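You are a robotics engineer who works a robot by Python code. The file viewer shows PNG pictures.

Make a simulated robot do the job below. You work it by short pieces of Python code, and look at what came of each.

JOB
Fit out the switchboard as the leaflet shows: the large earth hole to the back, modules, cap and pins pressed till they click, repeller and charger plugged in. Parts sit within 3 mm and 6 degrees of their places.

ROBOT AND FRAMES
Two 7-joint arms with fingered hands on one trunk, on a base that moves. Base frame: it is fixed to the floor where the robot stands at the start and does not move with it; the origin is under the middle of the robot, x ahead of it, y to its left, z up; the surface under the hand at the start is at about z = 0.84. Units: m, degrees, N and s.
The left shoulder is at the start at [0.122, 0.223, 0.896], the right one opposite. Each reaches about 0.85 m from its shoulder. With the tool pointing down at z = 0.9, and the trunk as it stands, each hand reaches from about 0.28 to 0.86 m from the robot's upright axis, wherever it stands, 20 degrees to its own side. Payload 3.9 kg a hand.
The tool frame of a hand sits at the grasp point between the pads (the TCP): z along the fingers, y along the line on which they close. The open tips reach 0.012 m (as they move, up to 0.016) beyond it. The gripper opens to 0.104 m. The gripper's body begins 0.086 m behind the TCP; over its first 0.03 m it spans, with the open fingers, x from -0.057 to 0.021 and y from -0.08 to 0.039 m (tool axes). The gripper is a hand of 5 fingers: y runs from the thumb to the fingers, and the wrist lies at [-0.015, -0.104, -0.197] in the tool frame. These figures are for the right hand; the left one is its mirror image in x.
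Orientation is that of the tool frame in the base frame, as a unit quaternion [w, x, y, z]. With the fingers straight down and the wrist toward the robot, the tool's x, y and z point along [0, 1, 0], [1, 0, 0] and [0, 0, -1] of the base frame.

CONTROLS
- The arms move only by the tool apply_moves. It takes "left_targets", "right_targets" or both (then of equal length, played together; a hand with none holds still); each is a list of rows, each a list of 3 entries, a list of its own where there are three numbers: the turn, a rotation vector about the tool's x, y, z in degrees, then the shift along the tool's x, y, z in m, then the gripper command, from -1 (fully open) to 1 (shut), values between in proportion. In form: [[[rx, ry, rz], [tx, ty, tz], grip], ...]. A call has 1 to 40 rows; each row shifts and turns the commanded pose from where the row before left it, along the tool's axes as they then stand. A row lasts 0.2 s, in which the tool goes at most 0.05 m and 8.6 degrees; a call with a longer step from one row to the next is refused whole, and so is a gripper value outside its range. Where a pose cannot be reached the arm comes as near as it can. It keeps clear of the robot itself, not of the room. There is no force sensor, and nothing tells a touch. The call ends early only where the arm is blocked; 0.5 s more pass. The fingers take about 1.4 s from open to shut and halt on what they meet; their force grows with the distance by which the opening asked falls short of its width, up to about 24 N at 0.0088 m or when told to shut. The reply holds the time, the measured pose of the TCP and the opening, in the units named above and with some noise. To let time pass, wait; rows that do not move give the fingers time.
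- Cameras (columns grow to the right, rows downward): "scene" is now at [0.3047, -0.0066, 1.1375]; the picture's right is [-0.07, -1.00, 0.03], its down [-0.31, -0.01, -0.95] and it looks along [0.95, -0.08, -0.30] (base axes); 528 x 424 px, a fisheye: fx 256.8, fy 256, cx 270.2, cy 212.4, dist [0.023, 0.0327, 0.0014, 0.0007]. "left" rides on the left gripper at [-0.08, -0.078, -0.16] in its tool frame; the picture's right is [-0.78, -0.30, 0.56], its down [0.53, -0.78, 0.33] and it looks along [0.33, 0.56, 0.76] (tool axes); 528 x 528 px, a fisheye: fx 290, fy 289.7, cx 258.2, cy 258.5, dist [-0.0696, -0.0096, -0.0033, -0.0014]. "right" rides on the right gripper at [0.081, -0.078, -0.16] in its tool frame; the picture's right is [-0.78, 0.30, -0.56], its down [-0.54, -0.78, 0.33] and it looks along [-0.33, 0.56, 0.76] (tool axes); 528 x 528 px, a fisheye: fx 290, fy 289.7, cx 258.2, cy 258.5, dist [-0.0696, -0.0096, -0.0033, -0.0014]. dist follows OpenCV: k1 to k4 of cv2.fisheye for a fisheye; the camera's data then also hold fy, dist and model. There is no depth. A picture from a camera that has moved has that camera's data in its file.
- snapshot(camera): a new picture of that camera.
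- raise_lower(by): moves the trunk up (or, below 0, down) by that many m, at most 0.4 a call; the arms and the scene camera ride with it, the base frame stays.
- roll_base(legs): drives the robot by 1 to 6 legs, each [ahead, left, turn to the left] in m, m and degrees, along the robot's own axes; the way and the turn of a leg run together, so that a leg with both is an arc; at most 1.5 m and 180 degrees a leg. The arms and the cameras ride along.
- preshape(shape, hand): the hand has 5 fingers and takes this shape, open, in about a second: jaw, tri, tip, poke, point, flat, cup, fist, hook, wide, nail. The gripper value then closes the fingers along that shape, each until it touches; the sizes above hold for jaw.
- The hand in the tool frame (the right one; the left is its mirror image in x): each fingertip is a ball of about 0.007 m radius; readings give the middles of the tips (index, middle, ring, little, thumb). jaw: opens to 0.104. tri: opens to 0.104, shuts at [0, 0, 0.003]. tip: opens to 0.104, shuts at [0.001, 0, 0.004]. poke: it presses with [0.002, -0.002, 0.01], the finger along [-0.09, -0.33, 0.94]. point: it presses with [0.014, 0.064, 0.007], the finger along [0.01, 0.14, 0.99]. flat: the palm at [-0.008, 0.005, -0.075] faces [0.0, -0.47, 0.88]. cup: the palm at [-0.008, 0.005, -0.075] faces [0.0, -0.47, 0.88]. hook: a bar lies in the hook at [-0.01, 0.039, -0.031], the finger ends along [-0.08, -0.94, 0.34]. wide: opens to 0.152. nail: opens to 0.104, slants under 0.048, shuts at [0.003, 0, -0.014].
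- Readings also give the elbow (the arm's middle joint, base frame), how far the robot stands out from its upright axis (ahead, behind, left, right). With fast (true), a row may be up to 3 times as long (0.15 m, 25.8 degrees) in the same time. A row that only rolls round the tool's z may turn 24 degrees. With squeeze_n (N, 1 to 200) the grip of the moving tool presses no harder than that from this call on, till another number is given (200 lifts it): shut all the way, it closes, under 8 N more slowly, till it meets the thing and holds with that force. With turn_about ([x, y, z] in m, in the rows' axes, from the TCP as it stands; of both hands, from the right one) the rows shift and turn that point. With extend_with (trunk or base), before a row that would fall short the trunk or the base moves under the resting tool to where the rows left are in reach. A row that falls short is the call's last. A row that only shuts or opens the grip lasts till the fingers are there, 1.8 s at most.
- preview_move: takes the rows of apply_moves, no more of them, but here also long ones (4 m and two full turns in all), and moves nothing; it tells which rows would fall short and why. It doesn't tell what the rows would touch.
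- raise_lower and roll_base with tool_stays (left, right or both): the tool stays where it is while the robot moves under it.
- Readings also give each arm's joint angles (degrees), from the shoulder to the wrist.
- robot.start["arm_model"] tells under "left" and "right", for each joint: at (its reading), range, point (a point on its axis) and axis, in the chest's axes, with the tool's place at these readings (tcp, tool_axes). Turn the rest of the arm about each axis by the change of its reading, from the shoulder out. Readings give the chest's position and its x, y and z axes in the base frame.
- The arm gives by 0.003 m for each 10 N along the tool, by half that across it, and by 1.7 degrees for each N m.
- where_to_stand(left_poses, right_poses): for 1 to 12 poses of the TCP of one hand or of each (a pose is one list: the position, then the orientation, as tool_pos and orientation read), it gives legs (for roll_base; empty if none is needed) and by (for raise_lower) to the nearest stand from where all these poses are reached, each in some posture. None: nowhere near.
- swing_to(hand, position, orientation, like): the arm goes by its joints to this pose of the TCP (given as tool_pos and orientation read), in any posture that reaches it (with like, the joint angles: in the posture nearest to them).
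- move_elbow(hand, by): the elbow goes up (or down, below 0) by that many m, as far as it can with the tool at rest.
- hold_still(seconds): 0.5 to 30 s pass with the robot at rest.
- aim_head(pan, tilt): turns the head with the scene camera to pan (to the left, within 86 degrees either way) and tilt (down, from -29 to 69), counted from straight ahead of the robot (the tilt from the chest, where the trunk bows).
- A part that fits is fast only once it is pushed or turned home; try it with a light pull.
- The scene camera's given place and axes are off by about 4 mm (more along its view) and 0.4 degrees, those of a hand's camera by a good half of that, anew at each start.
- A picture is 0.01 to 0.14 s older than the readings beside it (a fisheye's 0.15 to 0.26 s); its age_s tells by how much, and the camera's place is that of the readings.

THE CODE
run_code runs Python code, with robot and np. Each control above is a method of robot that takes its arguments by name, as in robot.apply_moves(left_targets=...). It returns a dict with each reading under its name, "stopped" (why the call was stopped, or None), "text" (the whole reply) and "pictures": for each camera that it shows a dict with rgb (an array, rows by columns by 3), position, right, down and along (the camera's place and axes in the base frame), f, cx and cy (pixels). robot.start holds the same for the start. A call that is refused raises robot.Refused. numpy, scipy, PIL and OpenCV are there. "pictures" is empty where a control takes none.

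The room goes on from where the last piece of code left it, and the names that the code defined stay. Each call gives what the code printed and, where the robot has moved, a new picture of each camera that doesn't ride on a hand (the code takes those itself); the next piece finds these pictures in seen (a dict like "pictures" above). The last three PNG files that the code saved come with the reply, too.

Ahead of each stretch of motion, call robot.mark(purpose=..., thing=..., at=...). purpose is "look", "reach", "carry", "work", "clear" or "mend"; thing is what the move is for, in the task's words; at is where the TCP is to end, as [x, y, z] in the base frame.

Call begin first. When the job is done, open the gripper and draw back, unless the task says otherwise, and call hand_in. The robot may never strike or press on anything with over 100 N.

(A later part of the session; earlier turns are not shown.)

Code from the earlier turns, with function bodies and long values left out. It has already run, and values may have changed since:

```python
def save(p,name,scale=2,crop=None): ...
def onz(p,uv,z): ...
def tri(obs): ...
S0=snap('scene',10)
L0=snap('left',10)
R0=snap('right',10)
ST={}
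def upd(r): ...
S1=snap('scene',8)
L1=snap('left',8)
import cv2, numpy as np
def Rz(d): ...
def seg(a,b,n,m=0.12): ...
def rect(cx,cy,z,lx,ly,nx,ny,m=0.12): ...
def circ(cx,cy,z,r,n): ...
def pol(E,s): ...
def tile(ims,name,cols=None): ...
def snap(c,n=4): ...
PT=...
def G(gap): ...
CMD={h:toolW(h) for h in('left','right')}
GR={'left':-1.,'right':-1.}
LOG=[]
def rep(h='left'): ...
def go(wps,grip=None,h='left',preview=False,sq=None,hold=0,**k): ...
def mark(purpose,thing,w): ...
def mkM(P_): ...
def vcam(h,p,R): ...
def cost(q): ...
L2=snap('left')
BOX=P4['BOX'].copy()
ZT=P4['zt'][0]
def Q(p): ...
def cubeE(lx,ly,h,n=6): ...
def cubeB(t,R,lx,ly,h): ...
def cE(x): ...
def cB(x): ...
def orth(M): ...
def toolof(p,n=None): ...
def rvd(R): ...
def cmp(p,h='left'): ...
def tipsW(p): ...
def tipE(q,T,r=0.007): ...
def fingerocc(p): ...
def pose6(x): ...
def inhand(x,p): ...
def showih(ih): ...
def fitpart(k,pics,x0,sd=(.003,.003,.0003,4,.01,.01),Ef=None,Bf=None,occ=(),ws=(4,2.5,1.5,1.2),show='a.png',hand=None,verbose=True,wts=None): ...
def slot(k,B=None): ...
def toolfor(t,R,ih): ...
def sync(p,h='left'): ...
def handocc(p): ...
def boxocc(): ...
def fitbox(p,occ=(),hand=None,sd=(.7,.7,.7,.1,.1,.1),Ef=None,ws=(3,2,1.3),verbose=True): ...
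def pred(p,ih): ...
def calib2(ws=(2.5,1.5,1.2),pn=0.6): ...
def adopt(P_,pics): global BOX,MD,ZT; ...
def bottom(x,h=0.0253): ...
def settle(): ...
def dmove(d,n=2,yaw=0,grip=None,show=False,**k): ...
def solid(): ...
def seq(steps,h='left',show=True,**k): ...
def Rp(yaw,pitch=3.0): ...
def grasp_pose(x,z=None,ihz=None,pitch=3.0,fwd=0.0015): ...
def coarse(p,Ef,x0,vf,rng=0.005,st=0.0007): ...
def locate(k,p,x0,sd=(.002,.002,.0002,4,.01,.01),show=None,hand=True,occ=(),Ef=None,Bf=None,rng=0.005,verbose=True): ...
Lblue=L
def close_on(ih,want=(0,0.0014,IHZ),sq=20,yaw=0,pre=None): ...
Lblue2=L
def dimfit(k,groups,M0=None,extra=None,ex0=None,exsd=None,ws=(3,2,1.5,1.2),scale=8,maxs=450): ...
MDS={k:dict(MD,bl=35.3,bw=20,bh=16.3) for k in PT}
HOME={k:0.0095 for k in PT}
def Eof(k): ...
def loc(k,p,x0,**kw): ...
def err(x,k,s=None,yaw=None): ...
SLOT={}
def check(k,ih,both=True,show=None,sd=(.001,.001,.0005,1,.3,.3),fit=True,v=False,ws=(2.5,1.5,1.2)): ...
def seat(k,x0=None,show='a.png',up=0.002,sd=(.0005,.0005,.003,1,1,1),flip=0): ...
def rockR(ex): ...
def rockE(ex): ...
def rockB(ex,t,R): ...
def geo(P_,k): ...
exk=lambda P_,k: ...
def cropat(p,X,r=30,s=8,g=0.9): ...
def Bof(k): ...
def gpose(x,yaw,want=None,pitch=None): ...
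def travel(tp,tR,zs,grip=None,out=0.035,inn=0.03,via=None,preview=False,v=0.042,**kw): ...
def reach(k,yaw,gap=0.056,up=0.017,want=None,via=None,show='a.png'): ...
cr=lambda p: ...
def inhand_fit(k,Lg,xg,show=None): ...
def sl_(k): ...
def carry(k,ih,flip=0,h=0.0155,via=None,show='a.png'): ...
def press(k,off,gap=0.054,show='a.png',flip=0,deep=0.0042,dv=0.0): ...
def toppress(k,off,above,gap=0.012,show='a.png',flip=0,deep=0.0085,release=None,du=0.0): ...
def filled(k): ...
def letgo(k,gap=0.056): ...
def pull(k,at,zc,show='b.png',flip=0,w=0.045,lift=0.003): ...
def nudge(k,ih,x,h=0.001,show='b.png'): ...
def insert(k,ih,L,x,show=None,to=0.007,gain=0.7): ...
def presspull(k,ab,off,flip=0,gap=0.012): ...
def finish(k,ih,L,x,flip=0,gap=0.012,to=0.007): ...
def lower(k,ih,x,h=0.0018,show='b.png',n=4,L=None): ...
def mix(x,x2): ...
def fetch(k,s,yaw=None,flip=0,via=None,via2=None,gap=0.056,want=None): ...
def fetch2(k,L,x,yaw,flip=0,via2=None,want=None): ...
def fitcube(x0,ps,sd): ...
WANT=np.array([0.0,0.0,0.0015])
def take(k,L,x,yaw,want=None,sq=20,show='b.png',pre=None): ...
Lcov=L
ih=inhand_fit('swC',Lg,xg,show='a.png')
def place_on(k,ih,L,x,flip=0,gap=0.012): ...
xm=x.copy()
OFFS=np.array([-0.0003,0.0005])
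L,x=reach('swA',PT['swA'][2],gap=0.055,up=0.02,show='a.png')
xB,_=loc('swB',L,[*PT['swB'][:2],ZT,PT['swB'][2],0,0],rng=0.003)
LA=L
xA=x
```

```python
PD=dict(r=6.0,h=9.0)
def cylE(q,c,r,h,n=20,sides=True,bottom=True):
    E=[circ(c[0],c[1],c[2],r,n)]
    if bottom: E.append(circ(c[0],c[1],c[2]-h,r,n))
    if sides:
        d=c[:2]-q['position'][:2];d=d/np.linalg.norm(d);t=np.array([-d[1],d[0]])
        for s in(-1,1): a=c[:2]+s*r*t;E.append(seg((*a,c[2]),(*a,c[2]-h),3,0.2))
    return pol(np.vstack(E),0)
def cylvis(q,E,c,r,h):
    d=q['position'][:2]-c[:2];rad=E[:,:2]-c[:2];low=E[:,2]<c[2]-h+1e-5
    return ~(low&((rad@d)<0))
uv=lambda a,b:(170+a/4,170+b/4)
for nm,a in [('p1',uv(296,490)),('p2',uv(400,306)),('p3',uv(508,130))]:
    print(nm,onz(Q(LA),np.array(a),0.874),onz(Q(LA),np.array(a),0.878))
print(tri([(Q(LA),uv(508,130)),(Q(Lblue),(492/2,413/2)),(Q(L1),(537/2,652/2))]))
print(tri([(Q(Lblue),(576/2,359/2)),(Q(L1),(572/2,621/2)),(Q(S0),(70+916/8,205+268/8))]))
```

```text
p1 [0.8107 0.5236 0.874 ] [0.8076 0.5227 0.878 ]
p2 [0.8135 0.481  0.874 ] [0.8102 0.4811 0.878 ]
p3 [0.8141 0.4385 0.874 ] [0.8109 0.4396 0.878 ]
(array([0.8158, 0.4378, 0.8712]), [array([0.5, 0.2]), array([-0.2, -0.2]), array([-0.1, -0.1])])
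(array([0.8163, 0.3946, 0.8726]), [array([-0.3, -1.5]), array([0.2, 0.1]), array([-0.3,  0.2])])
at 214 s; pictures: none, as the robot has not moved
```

```python
def fetch2(k,L,x,yaw,flip=0,via2=None,want=None,sq=15):
    Lg,xg,ih=take(k,L,x,yaw,show=None,want=want,sq=sq);ih=inhand_fit(k,Lg,xg,show=None)
    assert abs(ih[0][0]-(WANT if want is None else want)[0])<0.003 and -0.001<ih[0][2]<0.0035 and ST['left_finger_gap']>0.03,ih[0]
    L,x,x2=carry(k,ih,flip,via=via2,show=None)
    L,x,x2=lower(k,ih,mix(x,x2),show='c.png',L=L);return ih,L,mix(x,x2)
PT['swB']=[xB[0],xB[1]+0.0007,xB[3]]
ih,L,x=fetch2('swA',LA,xA,xA[3])
res=place_on('swA',ih,L,x)
```

```text
t 217.1 left at [0.7733 0.5214 0.8739] yaw -26.3 | off cmd mm [ 0.2 -0.7  0. ] deg [ 0.12  0.05 -0.2 ] gap 0.0385
n/med: [(45, 0.15)]
swA fit [  0.7742   0.5211   0.8729 -25.7756   0.0004  -0.0002] sd [0.0002 0.0001 0.0002 0.379  0.01   0.01  ]
  in hand mm [ 1.12 -0.58  1.17] rot deg [-1.4  -0.04 -0.53]
n/med: [(45, 0.15)]
swA fit [  0.7742   0.521    0.8729 -25.7961   0.4046  -0.4133] sd [0.0002 0.0001 0.0003 0.4033 0.4912 0.6426]
  in hand mm [ 1.03 -0.61  1.16] rot deg [-1.6   0.51 -0.51]
t 221.6 left at [0.5787 0.0655 0.9214] yaw -0.8 | off cmd mm [-3.   1.9 -0. ] deg [ 0.04  0.06 -0.24] gap 0.0385
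  cam-derived tool [0.5797 0.0662 0.9212] off cmd mm [-2.07  2.58 -0.19] deg [ 0.04  0.23 -0.31]
  swA bottom off slot mm [-2.18  2.61 15.31] yaw -0.31 tilt 0.04 0.23 | above home 31.31
  swA bottom off slot mm [-2.42  2.67 15.44] yaw -0.28 tilt 0.65 0.36 | above home 31.44
  swA bottom off slot mm [-2.3   2.64 15.38] yaw -0.29 tilt 0.35 0.30 | above home 31.38
  cam-derived tool [0.5821 0.0631 0.9067] off cmd mm [-0.61  0.48 -1.13] deg [ 0.18  0.12 -0.24]
  swA bottom off slot mm [ 0.3  -0.51  0.8 ] yaw -0.24 tilt 0.18 0.12 | above home 16.80
  swA bottom off slot mm [ 0.37 -0.53  0.64] yaw -0.29 tilt 0.34 0.14 | above home 16.64
  swA bottom off slot mm [ 0.33 -0.52  0.72] yaw -0.27 tilt 0.26 0.13 | above home 16.72
  swA bottom off slot mm [ 0.33 -0.52  0.72] yaw -0.27 tilt 0.26 0.13 | above home 16.72
  cam-derived tool [0.5824 0.0624 0.8988] off cmd mm [-0.12 -0.57  0.63] deg [ 0.06  0.13 -0.25]
  swA bottom off slot mm [ 0.55 -1.25 -7.17] yaw -0.25 tilt 0.06 0.13 | above home 8.83
  swA bottom off slot mm [ 0.6  -0.55 -6.9 ] yaw -0.13 tilt 1.76 -0.05 | above home 9.09
t 231.2 left at [0.5875 0.0651 0.9032] yaw -0.4 | off cmd mm [6.3 0.4 6.3] deg [ 0.03 -1.09  0.09] gap 0.0137
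  cam-derived tool [0.5862 0.0659 0.9034] off cmd mm [5.01 1.29 6.52] deg [-0.03 -0.96  0.09]
  swA bottom off slot mm [ -0.07   0.38 -17.38] yaw 0.09 tilt 0.58 0.09 | above home -1.38
  press stop minus expected mm: -2.4
t 238.7 left at [0.5815 0.0631 0.8926] yaw -0.8 | off cmd mm [ 0.3 -1.6  0.2] deg [ 0.17 -0.33 -0.24] gap 0.0488
t 240.2 left at [0.5806 0.0644 0.8936] yaw -0.8 | off cmd mm [-0.6 -0.3 -1.7] deg [ 0.13 -0.01 -0.24] gap 0.0421
  cam-derived tool [0.5806 0.0651 0.8932] off cmd mm [-0.59  0.39 -2.11] deg [ 0.17 -0.02 -0.16]
  swA bottom off slot mm [ -0.31   0.68 -16.29] yaw 0.26 tilt 1.55 0.04 | above home -0.30
  in hand mm [-0.36  0.38  4.69] rot deg [-1.53  1.88 -0.95]
at 240 s; pictures: scene, c.png, a.png, b.png
```

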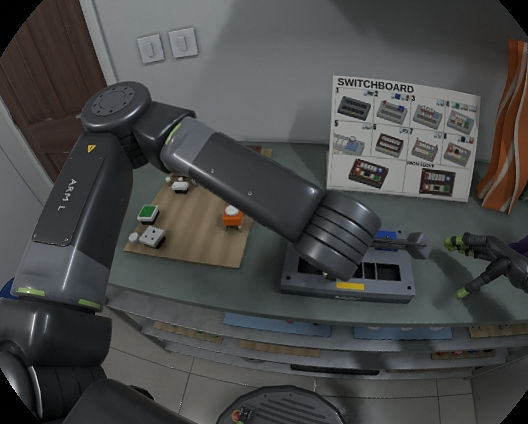

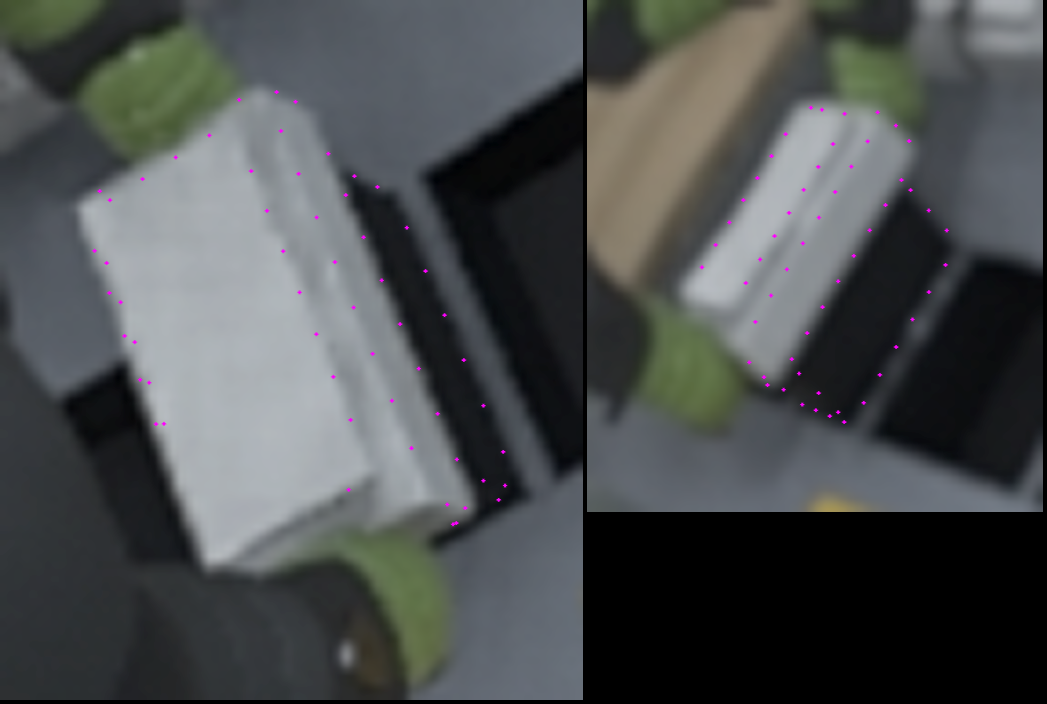

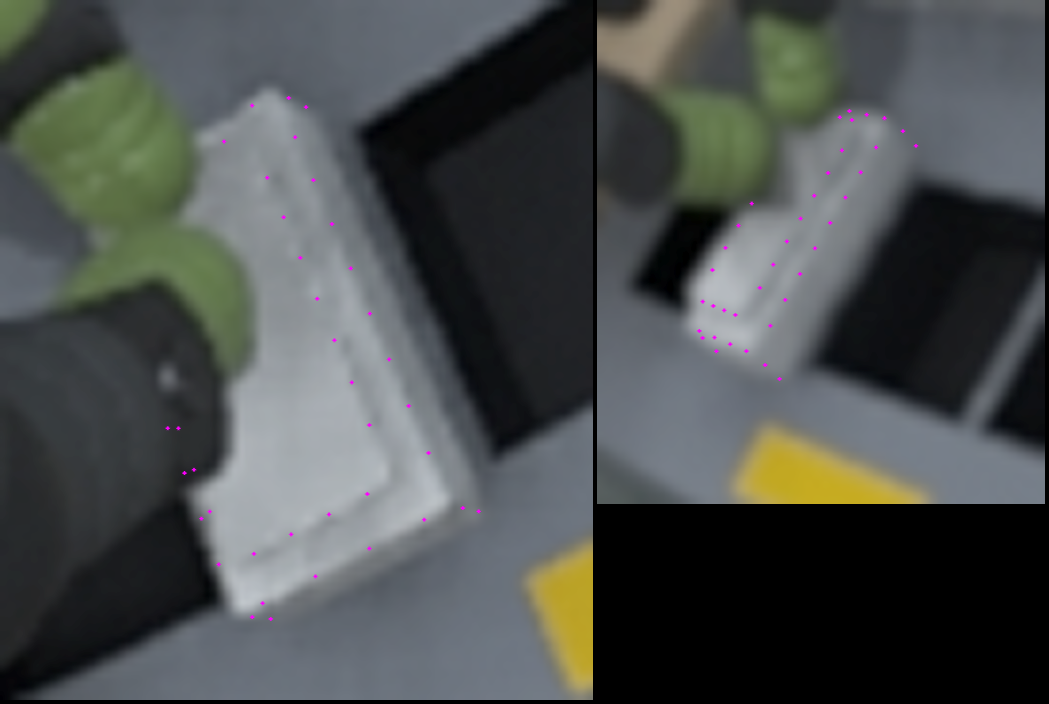

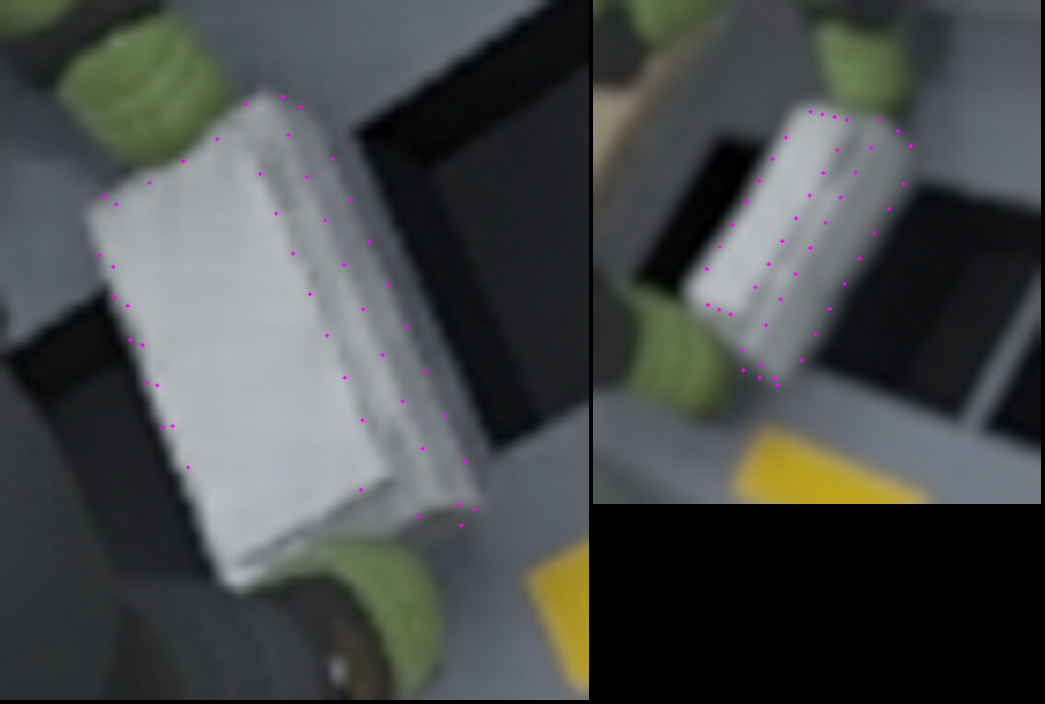

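```python
for t in LOG[-12:]:
    ls=t.split('\n');print([l for l in ls if l.startswith(('time','left_tool_pos','left_joint','left_elbow','left_finger_gap','left joints','trunk')) ],[l for l in ls if not l.startswith(('time','left','right','trunk','robot','stands','chest','head'))])
print(LOG[-4])
```

```text
['time_s: 206.1', 'left_tool_pos: [0.6271, -0.1856, 0.8927]', 'left_finger_gap: 0.0423', 'left_joint angles: [110.9, 10.3, -101.9, 102.2, 65.3, -85.1, 105.6]', 'left_elbow: [0.6404, 0.1397, 1.1495]', "left joints allow a turn about the tool's z of: [220.0, -110.0]", 'trunk travel left (down, up): [-0.2, 0.191]'] []
['time_s: 206.7', 'left_tool_pos: [0.6266, -0.1855, 0.8931]', 'left_finger_gap: 0.0425', 'left_joint angles: [110.9, 10.2, -101.7, 102.2, 65.7, -85.3, 105.4]', 'left_elbow: [0.6397, 0.136, 1.1499]', "left joints allow a turn about the tool's z of: [220.0, -110.0]", 'trunk travel left (down, up): [-0.2, 0.191]'] []
['time_s: 208.7', 'left_tool_pos: [0.6251, -0.1839, 0.8945]', 'left_finger_gap: 0.0551', 'left_joint angles: [111.0, 10.3, -101.6, 102.1, 65.9, -85.3, 105.3]', 'left_elbow: [0.6397, 0.136, 1.1499]', "left joints allow a turn about the tool's z of: [220.0, -110.0]", 'trunk travel left (down, up): [-0.2, 0.191]'] []
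['time_s: 213.3', 'left_tool_pos: [0.8835, 0.296, 0.8934]', 'left_finger_gap: 0.0551', 'left_joint angles: [107.7, 79.4, -100.1, 81.1, 103.5, -56.4, -20.6]', 'left_elbow: [0.5422, 0.4961, 1.0916]', "left joints allow a turn about the tool's z of: [70.0, -180.0]", 'trunk travel left (down, up): [-0.2, 0.191]'] []
['time_s: 216.6', 'left_tool_pos: [0.8845, 0.2958, 0.8739]', 'left_finger_gap: 0.0386', 'left_joint angles: [105.3, 79.5, -100.9, 81.8, 102.3, -52.9, -18.2]', 'left_elbow: [0.5397, 0.4943, 1.0873]', "left joints allow a turn about the tool's z of: [70.0, -180.0]", 'trunk travel left (down, up): [-0.2, 0.191]'] []
['time_s: 221.6', 'left_tool_pos: [0.5752, -0.0915, 0.9214]', 'left_finger_gap: 0.0385', 'left_joint angles: [117.2, 21.5, -99.3, 125.5, 70.9, -91.0, 113.3]', 'left_elbow: [0.6438, 0.2056, 1.1789]', "left joints allow a turn about the tool's z of: [260.0, -110.0]", 'trunk travel left (down, up): [-0.2, 0.191]'] []
['time_s: 223.3', 'left_tool_pos: [0.5777, -0.095, 0.9065]', 'left_finger_gap: 0.0385', 'left_joint angles: [115.8, 20.5, -101.7, 124.8, 68.4, -89.6, 114.4]', 'left_elbow: [0.6461, 0.1986, 1.179]', "left joints allow a turn about the tool's z of: [260.0, -110.0]", 'trunk travel left (down, up): [-0.2, 0.191]'] []
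['time_s: 225.1', 'left_tool_pos: [0.5775, -0.0951, 0.8983]', 'left_finger_gap: 0.0388', 'left_joint angles: [114.7, 20.3, -102.4, 124.9, 67.0, -89.4, 115.0]', 'left_elbow: [0.6483, 0.1968, 1.17]', "left joints allow a turn about the tool's z of: [260.0, -100.0]", 'trunk travel left (down, up): [-0.2, 0.191]'] []
['time_s: 230.7', 'left_tool_pos: [0.578, -0.0929, 0.9046]', 'left_finger_gap: 0.0161', 'left_joint angles: [114.8, 21.0, -101.5, 125.3, 67.1, -90.1, 114.7]', 'left_elbow: [0.6487, 0.2025, 1.1708]', "left joints allow a turn about the tool's z of: [260.0, -100.0]", 'trunk travel left (down, up): [-0.2, 0.191]'] []
['time_s: 233.5', 'left_tool_pos: [0.5767, -0.0942, 0.893]', 'left_finger_gap: 0.0546', 'left_joint angles: [115.6, 20.3, -102.9, 125.7, 67.0, -89.5, 116.0]', 'left_elbow: [0.6503, 0.1957, 1.1688]', "left joints allow a turn about the tool's z of: [260.0, -100.0]", 'trunk travel left (down, up): [-0.2, 0.191]'] []
['time_s: 238.7', 'left_tool_pos: [0.5772, -0.0946, 0.8926]', 'left_finger_gap: 0.0488', 'left_joint angles: [115.6, 20.2, -103.0, 125.7, 66.8, -89.5, 116.1]', 'left_elbow: [0.6503, 0.1957, 1.1688]', "left joints allow a turn about the tool's z of: [260.0, -100.0]", 'trunk travel left (down, up): [-0.2, 0.191]'] []
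['time_s: 239.7', 'left_tool_pos: [0.5766, -0.0932, 0.8938]', 'left_finger_gap: 0.0419', 'left_joint angles: [115.6, 20.4, -102.7, 125.9, 67.3, -89.5, 115.9]', 'left_elbow: [0.6465, 0.1977, 1.1687]', "left joints allow a turn about the tool's z of: [260.0, -100.0]", 'trunk travel left (down, up): [-0.2, 0.191]'] []
time_s: 230.7
left_tool_pos: [0.578, -0.0929, 0.9046]
left_orientation: [-0.005, 0.8, 0.6, -0.01]
left_finger_gap: 0.0161
left_shape: tip
left_fingertips: [[0.0, 0.0157, 0.0047], [0.0088, -0.0031, -0.0471], [0.0254, -0.0074, -0.0552], [0.0363, -0.008, -0.062], [0.0006, -0.0135, 0.0028]]
left_joint angles: [114.8, 21.0, -101.5, 125.3, 67.1, -90.1, 114.7]
left_elbow: [0.6487, 0.2025, 1.1708]
right_tool_pos: [0.5181, -0.3332, 0.8994]
right_orientation: [-0.244, 0.717, 0.542, 0.364]
right_finger_gap: 0.1039
right_shape: jaw
right_fingertips: [[0.0068, 0.0572, 0.0028], [-0.0111, 0.0588, 0.004], [-0.0281, 0.059, 0.0], [-0.0435, 0.0569, -0.019], [0.0007, -0.0592, 0.0024]]
right_joint angles: [89.0, 81.2, -95.0, 114.7, -52.0, 24.1, -168.8]
right_elbow: [0.0683, -0.4838, 1.0691]
left joints allow a turn about the tool's z of: [260.0, -100.0]
trunk travel left (down, up): [-0.2, 0.191]
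robot x, y, heading: [0.1923, 0.056, -25.2]
stands out: [0.537, 0.415, 0.386, 0.612]
chest position: [0.2033, 0.0538, 1.0843]
chest axes: [[0.8974, -0.4222, -0.1286], [0.4258, 0.9048, 0.0011], [0.1158, -0.0558, 0.9917]]
head pan, tilt: [20.0, 38.0]
at 240 s; pictures: none, as the robot has not moved
```

```python
letgo('swA')
p,R=CMD['left'];go([(p+[0.003,0.012,0.047],R)])
r=upd(robot.preshape(shape='tri',hand='left'));GR['left']=-1.;print(ST['left_fingertips']);WANT=np.array([0.0003,0.0,0.0015])
SLOT['swB']='s7'
L,x=reach('swB',PT['swB'][2],gap=0.056,up=0.02,show='a.png')
save(L,'b.png',2);LB=L;xB=x
```

```text
t 241.8 left at [0.5808 0.0646 0.894 ] yaw -0.8 | off cmd mm [-0.4 -0.1 -1.3] deg [ 0.13 -0.01 -0.24] gap 0.0546
t 242.8 left at [0.5853 0.0752 0.9412] yaw -0.8 | off cmd mm [ 1.1 -1.4 -1.1] deg [ 0.13 -0.01 -0.24] gap 0.0548
[[-0.0086, 0.0571, 0.004], [0.0084, 0.0544, 0.0051], [0.0253, -0.0071, -0.0566], [0.0361, -0.007, -0.0618], [-0.0006, -0.0585, 0.0018]]
t 247.8 left at [0.7884 0.4712 0.8932] yaw 90.7 | off cmd mm [-1.5 -0.3 -1.2] deg [ 0.11  0.05 -0.26] gap 0.0547
  cam-derived tool [0.7888 0.4703 0.8936] off cmd mm [-1.17 -1.22 -0.83] deg [ 0.07 -0.01 -0.19]
n/med: [(46, 0.29)]
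swB fit [ 0.7909  0.4698  0.8729 91.5542 -0.0001  0.0001] sd [0.0001 0.0001 0.0002 0.4998 0.01   0.01  ]
  moved from the earlier fit by [ 1.2 -1.7] 0.6
at 248 s; pictures: scene, a.png, b.png
```

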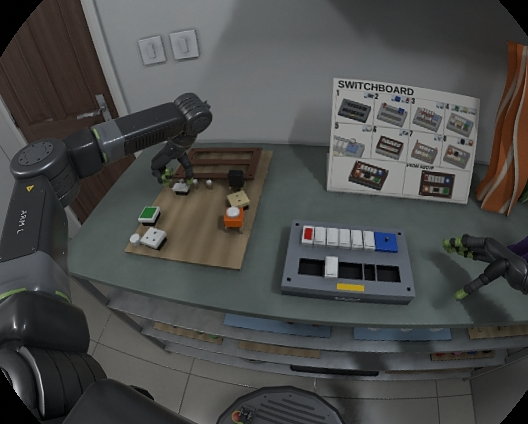

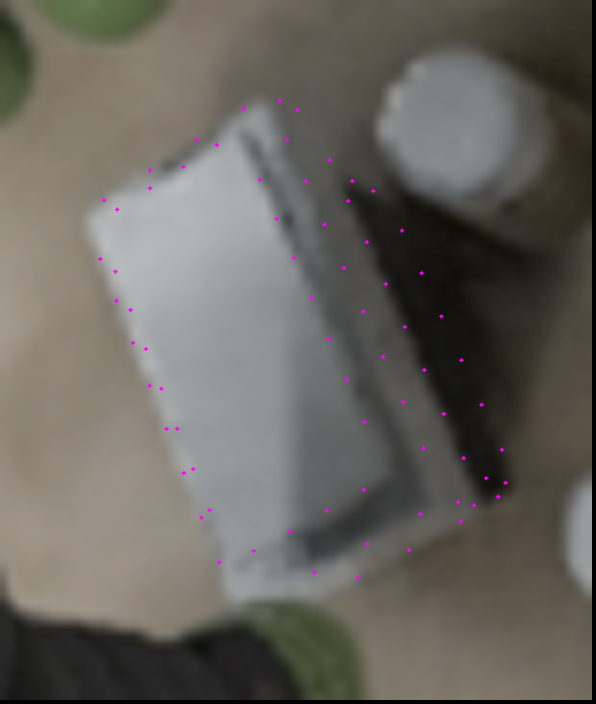

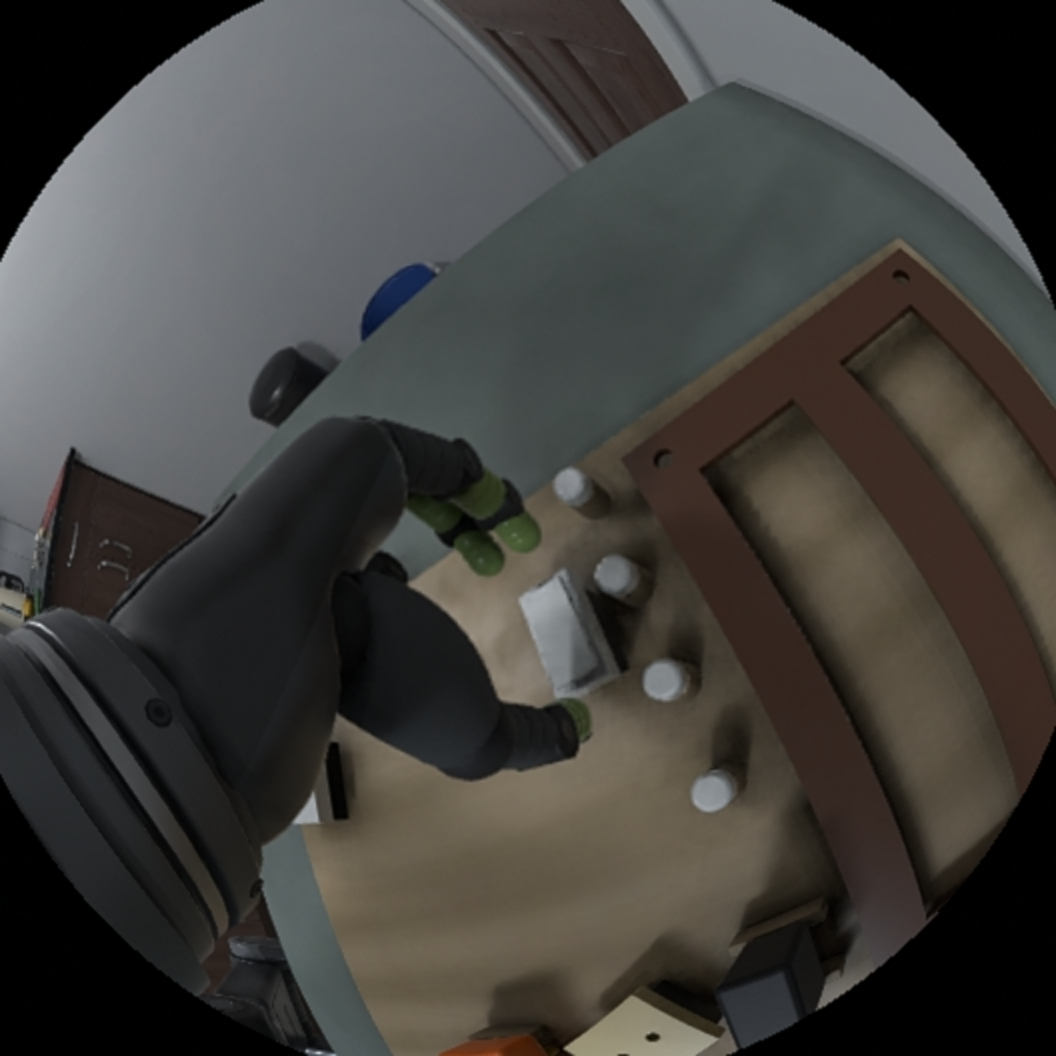

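```python
Lg,xg,ih=take('swB',LB,xB,xB[3],show=None,sq=20);ih=inhand_fit('swB',Lg,xg,show='a.png')
assert abs(ih[0][0])<0.003 and -0.001<ih[0][2]<0.0035 and ST['left_finger_gap']>0.03
L,x,x2=carry('swB',ih,show='b.png')
L,Rr,x,x2=check('swB',ih,show='b.png',sd=(.0015,.0015,.0006,1.5,1,1))
```

```text
t 251.1 left at [0.7893 0.4687 0.8749] yaw 91.7 | off cmd mm [-2.1 -1.6  0.5] deg [ 0.2   0.2  -0.02] gap 0.0368
n/med: [(28, 0.33)]
swB fit [ 0.79    0.4692  0.873  91.7542 -0.0001  0.0001] sd [0.0001 0.0002 0.0002 0.5111 0.01   0.01  ]
  in hand mm [0.37 0.13 3.91] rot deg [-1.37 -0.2  -0.04]
n/med: [(28, 0.31)]
swB fit [ 0.7901  0.4692  0.873  92.0514  0.0594  0.5962] sd [0.0002 0.0003 0.0003 0.6295 1.0637 0.9278]
  in hand mm [0.33 0.13 3.83] rot deg [-1.45  0.39 -0.35]
Traceback (most recent call last):
  File "code75", line 3, in <module>
    assert abs(ih[0][0])<0.003 and -0.001<ih[0][2]<0.0035 and ST['left_finger_gap']>0.03
           ^^^^^^^^^^^^^^^^^^^^^^^^^^^^^^^^^^^^^^^^^^^^^^^^^^^^^^^^^^^^^^^^^^^^^^^^^^^^^
AssertionError
at 251 s; pictures: scene, a.png
```

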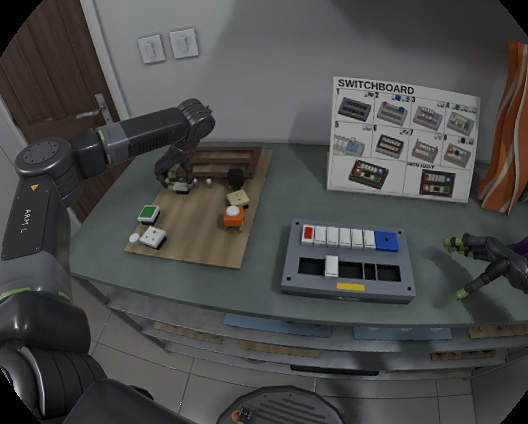

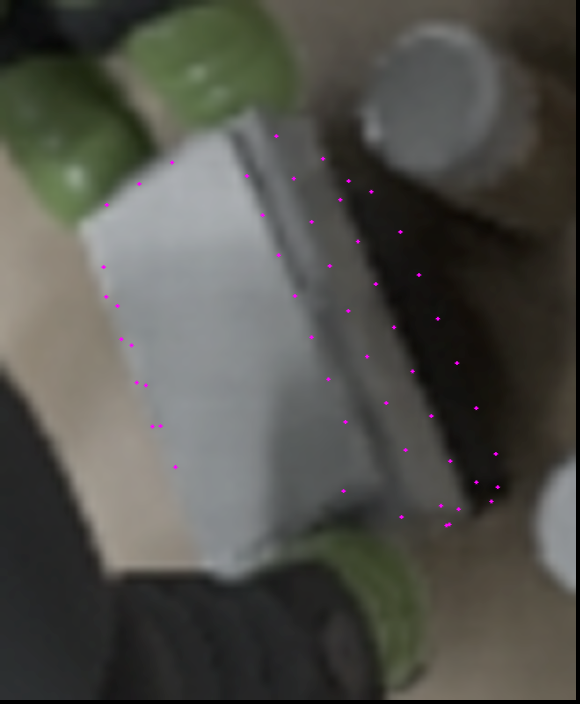

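```python
cmp(Lg);p,R=CMD['left'];mark('mend','switch module',p+[0,0,-0.0025])
seq([(None,G(0.053),1),(p+[0,0,-0.0025],None,1),(None,None,1),(None,1.0,1)],show=False,squeeze_n=20);settle();rep()
Lg=snap('left');cmp(Lg);xg,im=loc('swB',Lg,xg,rng=0.002);ih=inhand_fit('swB',Lg,xg,show='a.png')
assert abs(ih[0][0])<0.003 and -0.002<ih[0][2]<0.003 and ST['left_finger_gap']>0.03
L,x,x2=carry('swB',ih,show=None)
L,Rr,x,x2=check('swB',ih,show='b.png',sd=(.0015,.0015,.0008,1.5,1,1))
```

```text
cam-derived tool [0.7904 0.4692 0.8769] off cmd mm [-0.9  -1.1   2.42] deg [ 0.12  0.2  -0.03]
t 254.6 left at [0.7905 0.4679 0.8727] yaw 91.7 | off cmd mm [-0.8 -2.4  0.8] deg [ 0.2   0.2  -0.02] gap 0.0376
  cam-derived tool [0.7905 0.4683 0.8728] off cmd mm [-0.86 -2.04  0.86] deg [ 0.17  0.05 -0.  ]
n/med: [(37, 0.5)]
swB fit [ 0.7901  0.4681  0.873  90.7185 -0.0001  0.0001] sd [0.0002 0.0002 0.0002 0.5223 0.01   0.01  ]
n/med: [(34, 0.37)]
swB fit [ 0.7899  0.4681  0.873  90.3212 -0.2679 -0.533 ] sd [0.0002 0.0002 0.0003 0.504  0.7246 0.8954]
  in hand mm [ 0.53 -0.11 -0.24] rot deg [-1.05 -0.56  1.42]
t 258.6 left at [ 0.5815 -0.0121  0.9179] yaw 1.4 | off cmd mm [ 0.2 -1.3 -2.1] deg [ 0.36 -0.02  0.02] gap 0.0371
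  cam-derived tool [ 0.5811 -0.0119  0.9178] off cmd mm [-0.13 -1.03 -2.27] deg [0.32 0.08 0.15]
  swB bottom off slot mm [-0.17 -0.89 13.23] yaw 0.15 tilt 0.32 0.08 | above home 29.23
  swB bottom off slot mm [-0.72 -1.06 13.58] yaw 1.11 tilt 1.73 0.06 | above home 29.57
  cam-derived tool [ 0.5811 -0.0119  0.9178] off cmd mm [-0.13 -1.03 -2.27] deg [0.31 0.08 0.16]
  swB bottom off slot mm [-0.17 -0.89 13.23] yaw 0.16 tilt 0.31 0.08 | above home 29.23
  swB bottom off slot mm [-0.79 -0.97 13.74] yaw 1.38 tilt 2.15 0.07 | above home 29.72
at 259 s; pictures: scene, a.png, b.png
```

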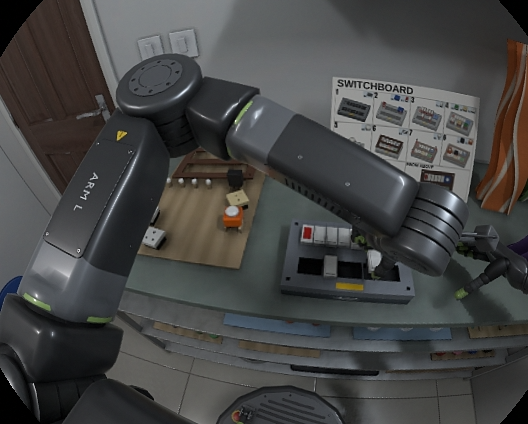

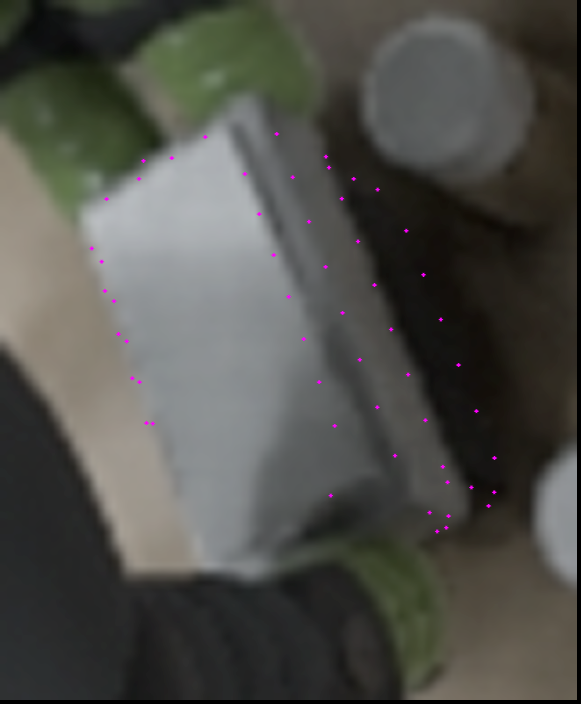

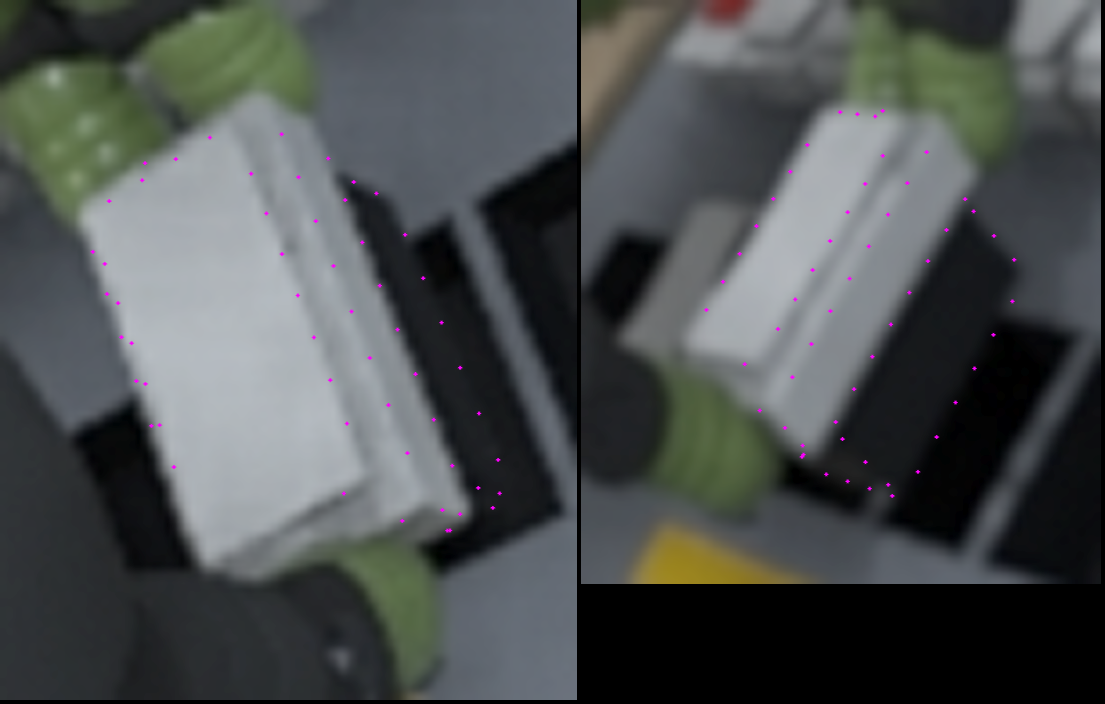

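```python
def lower6(k,ih,L,flip=0,h=0.0018,show='c.png',n=4,frac=1.0):
    a,Ra=toolof(L);tp,tR=toolfor(sl_(k)+[0,0,HOME[k]+0.016+h],Rz(BOX[3]+flip),ih);p,R=CMD['left'];d=tp-a;dR=tR@Ra.T
    d[:2]-=0.75*(OFFS-(a-p)[:2]);d[2]-=0.5*(-0.0007-(a-p)[2]);assert np.linalg.norm(d[:2])<0.006 and np.linalg.norm(rvd(dR))<5 and d[2]<0
    seq([(p+d,None,n,dR@R)],show=False);settle()
    L,Rr,x,x2=check(k,ih,show=show,sd=(.0005,.0005,.0005,.4,.4,.4));return L,mix(x,x2)
ih=inhand(0.2*x+0.8*x2,L);showih(ih)
L,x=lower6('swB',ih,L)
res=place_on('swB',ih,L,x)
```

```text
in hand mm [-0.16 -0.64 -0.63] rot deg [-1.09  0.9   0.43]
  cam-derived tool [ 0.5816 -0.0112  0.9058] off cmd mm [-0.41 -0.89 -1.63] deg [ 0.4  -0.07  0.18]
  swB bottom off slot mm [-0.09 -0.97  1.65] yaw 0.03 tilt 0.08 -0.14 | above home 17.65
  swB bottom off slot mm [ 0.03 -0.99  1.37] yaw 0.18 tilt 0.10 -0.19 | above home 17.37
  swB bottom off slot mm [-0.03 -0.98  1.51] yaw 0.10 tilt 0.09 -0.17 | above home 17.51
NOT CENTRED, held back
at 261 s; pictures: scene, c.png
```

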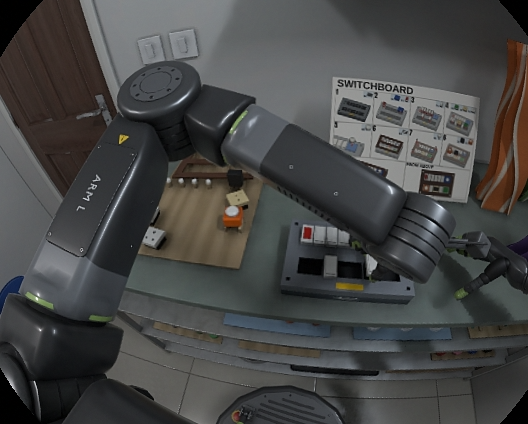

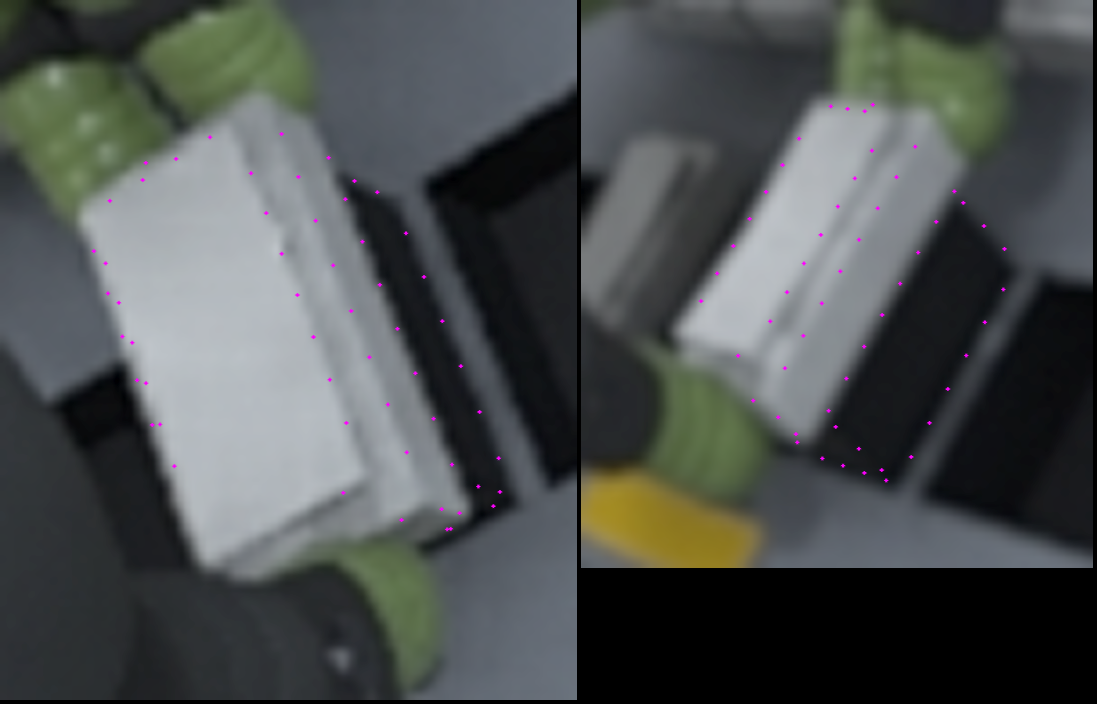

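```python
ab,off=insert('swB',ih,L,x,gain=1.1,to=0.008)
res=presspull('swB',ab,off)
```

```text
swB bottom off slot mm [-0.03 -0.98  1.51] yaw 0.10 tilt 0.09 -0.17 | above home 17.51
  cam-derived tool [ 0.5814 -0.0101  0.8983] off cmd mm [-0.67 -0.89  0.33] deg [ 0.35 -0.33  0.14]
  swB bottom off slot mm [-0.2   0.09 -5.9 ] yaw -0.02 tilt 0.04 -0.41 | above home 10.10
  swB bottom off slot mm [ 0.11  0.41 -5.47] yaw 0.02 tilt 0.79 -0.46 | above home 10.52
t 267.3 left at [ 0.5797 -0.0101  0.9049] yaw 0.5 | off cmd mm [-1.8  0.1  8. ] deg [ 0.09 -1.16  0.29] gap 0.0095
  cam-derived tool [ 0.5803 -0.0113  0.9051] off cmd mm [-1.12 -1.1   8.2 ] deg [-0.04 -1.05  0.34]
  swB bottom off slot mm [  0.56   0.74 -16.89] yaw -0.56 tilt 1.33 -0.32 | above home -0.90
  press stop minus expected mm: -0.7
t 270.9 left at [ 0.5801 -0.0112  0.8927] yaw 0.5 | off cmd mm [-1.4 -1.   0.3] deg [ 0.25 -0.57  0.28] gap 0.0415
t 272.1 left at [ 0.5791 -0.0108  0.893 ] yaw 0.5 | off cmd mm [-2.4 -0.7 -2.3] deg [ 0.46 -0.29  0.28] gap 0.0416
  cam-derived tool [ 0.5804 -0.0107  0.8927] off cmd mm [-1.04 -0.49 -2.55] deg [ 0.37 -0.27  0.16]
  swB bottom off slot mm [  0.49   0.59 -16.05] yaw -0.48 tilt 1.42 -0.11 | above home -0.06
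  in hand mm [0.35 1.2  3.99] rot deg [-0.84  2.27  0.9 ]
at 272 s; pictures: scene, a.png, b.png
```

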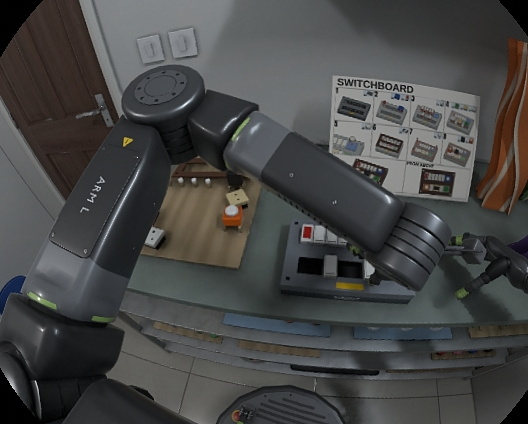

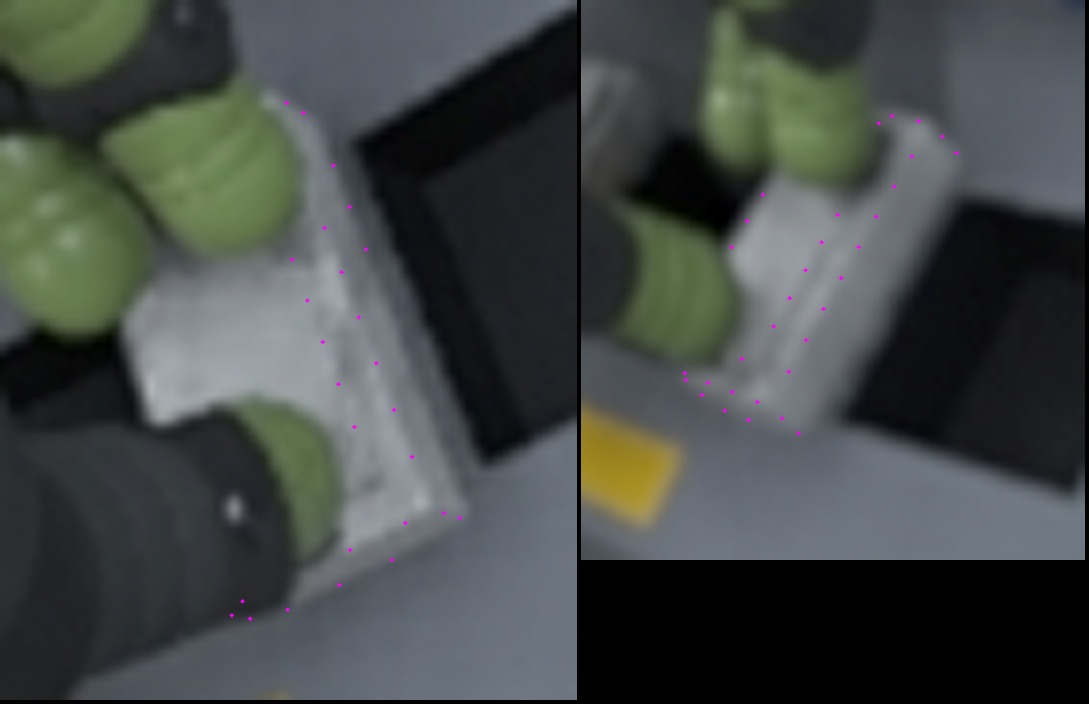

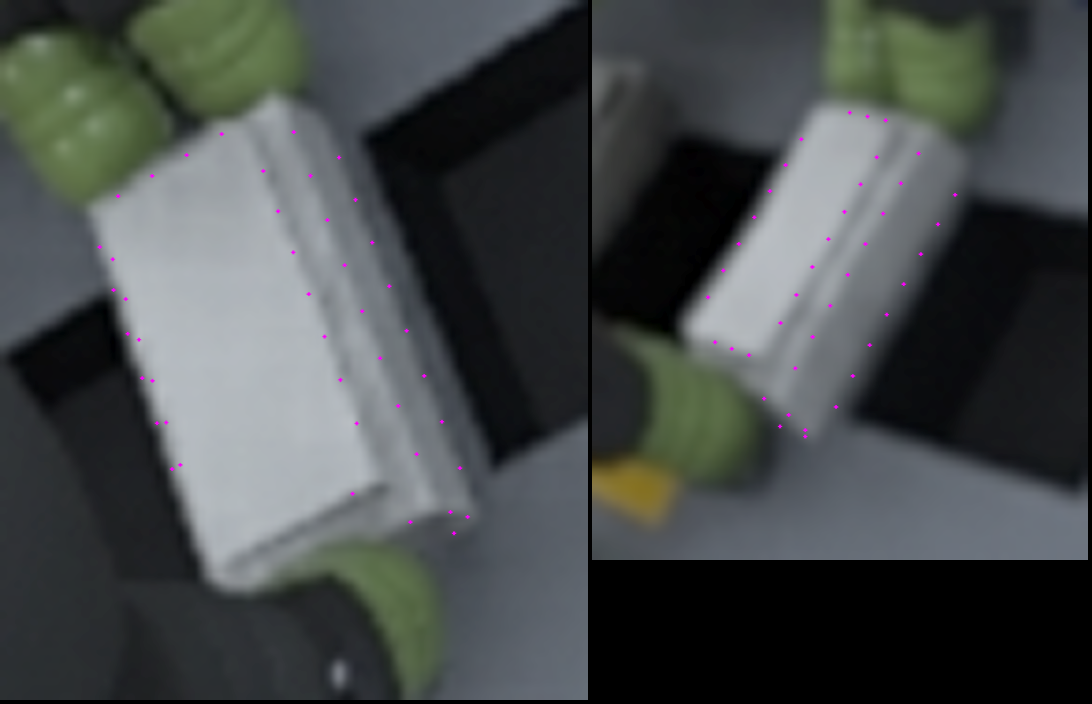

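```python
def sc(E): E=E.copy();E[:,:3]*=1e-3;return E
def holes3(ex): return sc(pol(np.vstack([circ(ex[0],0,0,ex[1],12),circ(ex[2],ex[3],0,ex[4],10),circ(ex[2],-ex[3],0,ex[4],10)]),-1))
def holes2(ex): return sc(pol(np.vstack([circ(ex[0],ex[1],0,ex[2],10),circ(ex[0],-ex[1],0,ex[2],10)]),-1))
def plate(ex): return sc(pol(rect(0,0,ex[2],ex[0],ex[1],7,7),0))
P3_,i1=dimfit('sock3',[(PT['sock3'],[(L0,0),(L1,0),(Lblue,0),(L2,0),(Lblue2,0)])],M0=MDS['sock3'],extra=holes3,ex0=[11,3.8,-8,10.5,2.8],exsd=[2,1,2,2,1])
P2_,i2=dimfit('sock2',[(PT['sock2'],[(L1,0),(Lblue,0),(Lblue2,0)]),(np.array(PT['sock2'])+[-0.001,-0.001,0],[(Lcov,0)])],M0=MDS['sock2'],extra=holes2,ex0=[0,9.5,2.7],exsd=[2,2,1])
Pg_,i3=dimfit('green',[(PT['green'],[(S0,0),(L0,0),(S1,0),(L1,0),(R0,0)])],M0=MDS['blue'],extra=plate,ex0=[36,38,2],exsd=[3,3,2])
tile([i1[2],i1[3],i2[1],i2[3],i3[0],i3[1],i3[2],i3[3]],'a.png',4)
```

```text
n/med: [(99, 0.16), (95, 0.07), (92, 0.15), (99, 0.15), (55, 0.19)]
sock3 {'D': [45.1122, 23.5425, 9.878, 35.7794, 19.7357, 15.9201], 'zt': [0.8732], 'ex': [11.1964, 3.7442, -8.4541, 10.5021, 2.7699], 'x0': [0.6091, 0.4648, -8.7035]} sd [0.13 0.17 0.23 0.31 0.45 0.47] [0.0001]
n/med: [(79, 0.27), (71, 0.19), (43, 0.48), (76, 0.09)]
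sock2 {'D': [44.9311, 23.5767, 7.5225, 34.0796, 18.6609, 16.8726], 'zt': [0.8725], 'ex': [0.1304, 9.4889, 2.6922], 'x0': [0.7583, 0.2941, -55.1737], 'x1': [0.7574, 0.2932, -55.0176]} sd [0.14 0.16 0.34 0.71 0.38 0.88] [0.0003]
n/med: [(101, 0.13), (99, 0.16), (97, 0.15), (92, 0.28), (85, 0.27)]
green {'D': [46.2623, 24.2519, 8.5644, 35.5021, 19.2672, 16.2755], 'zt': [0.8723], 'ex': [35.7758, 37.5821, 1.2658], 'x0': [0.6795, 0.5169, -84.8459]} sd [0.32 0.36 0.32 0.57 0.63 0.45] [0.0002]
at 272 s; pictures: a.png
```

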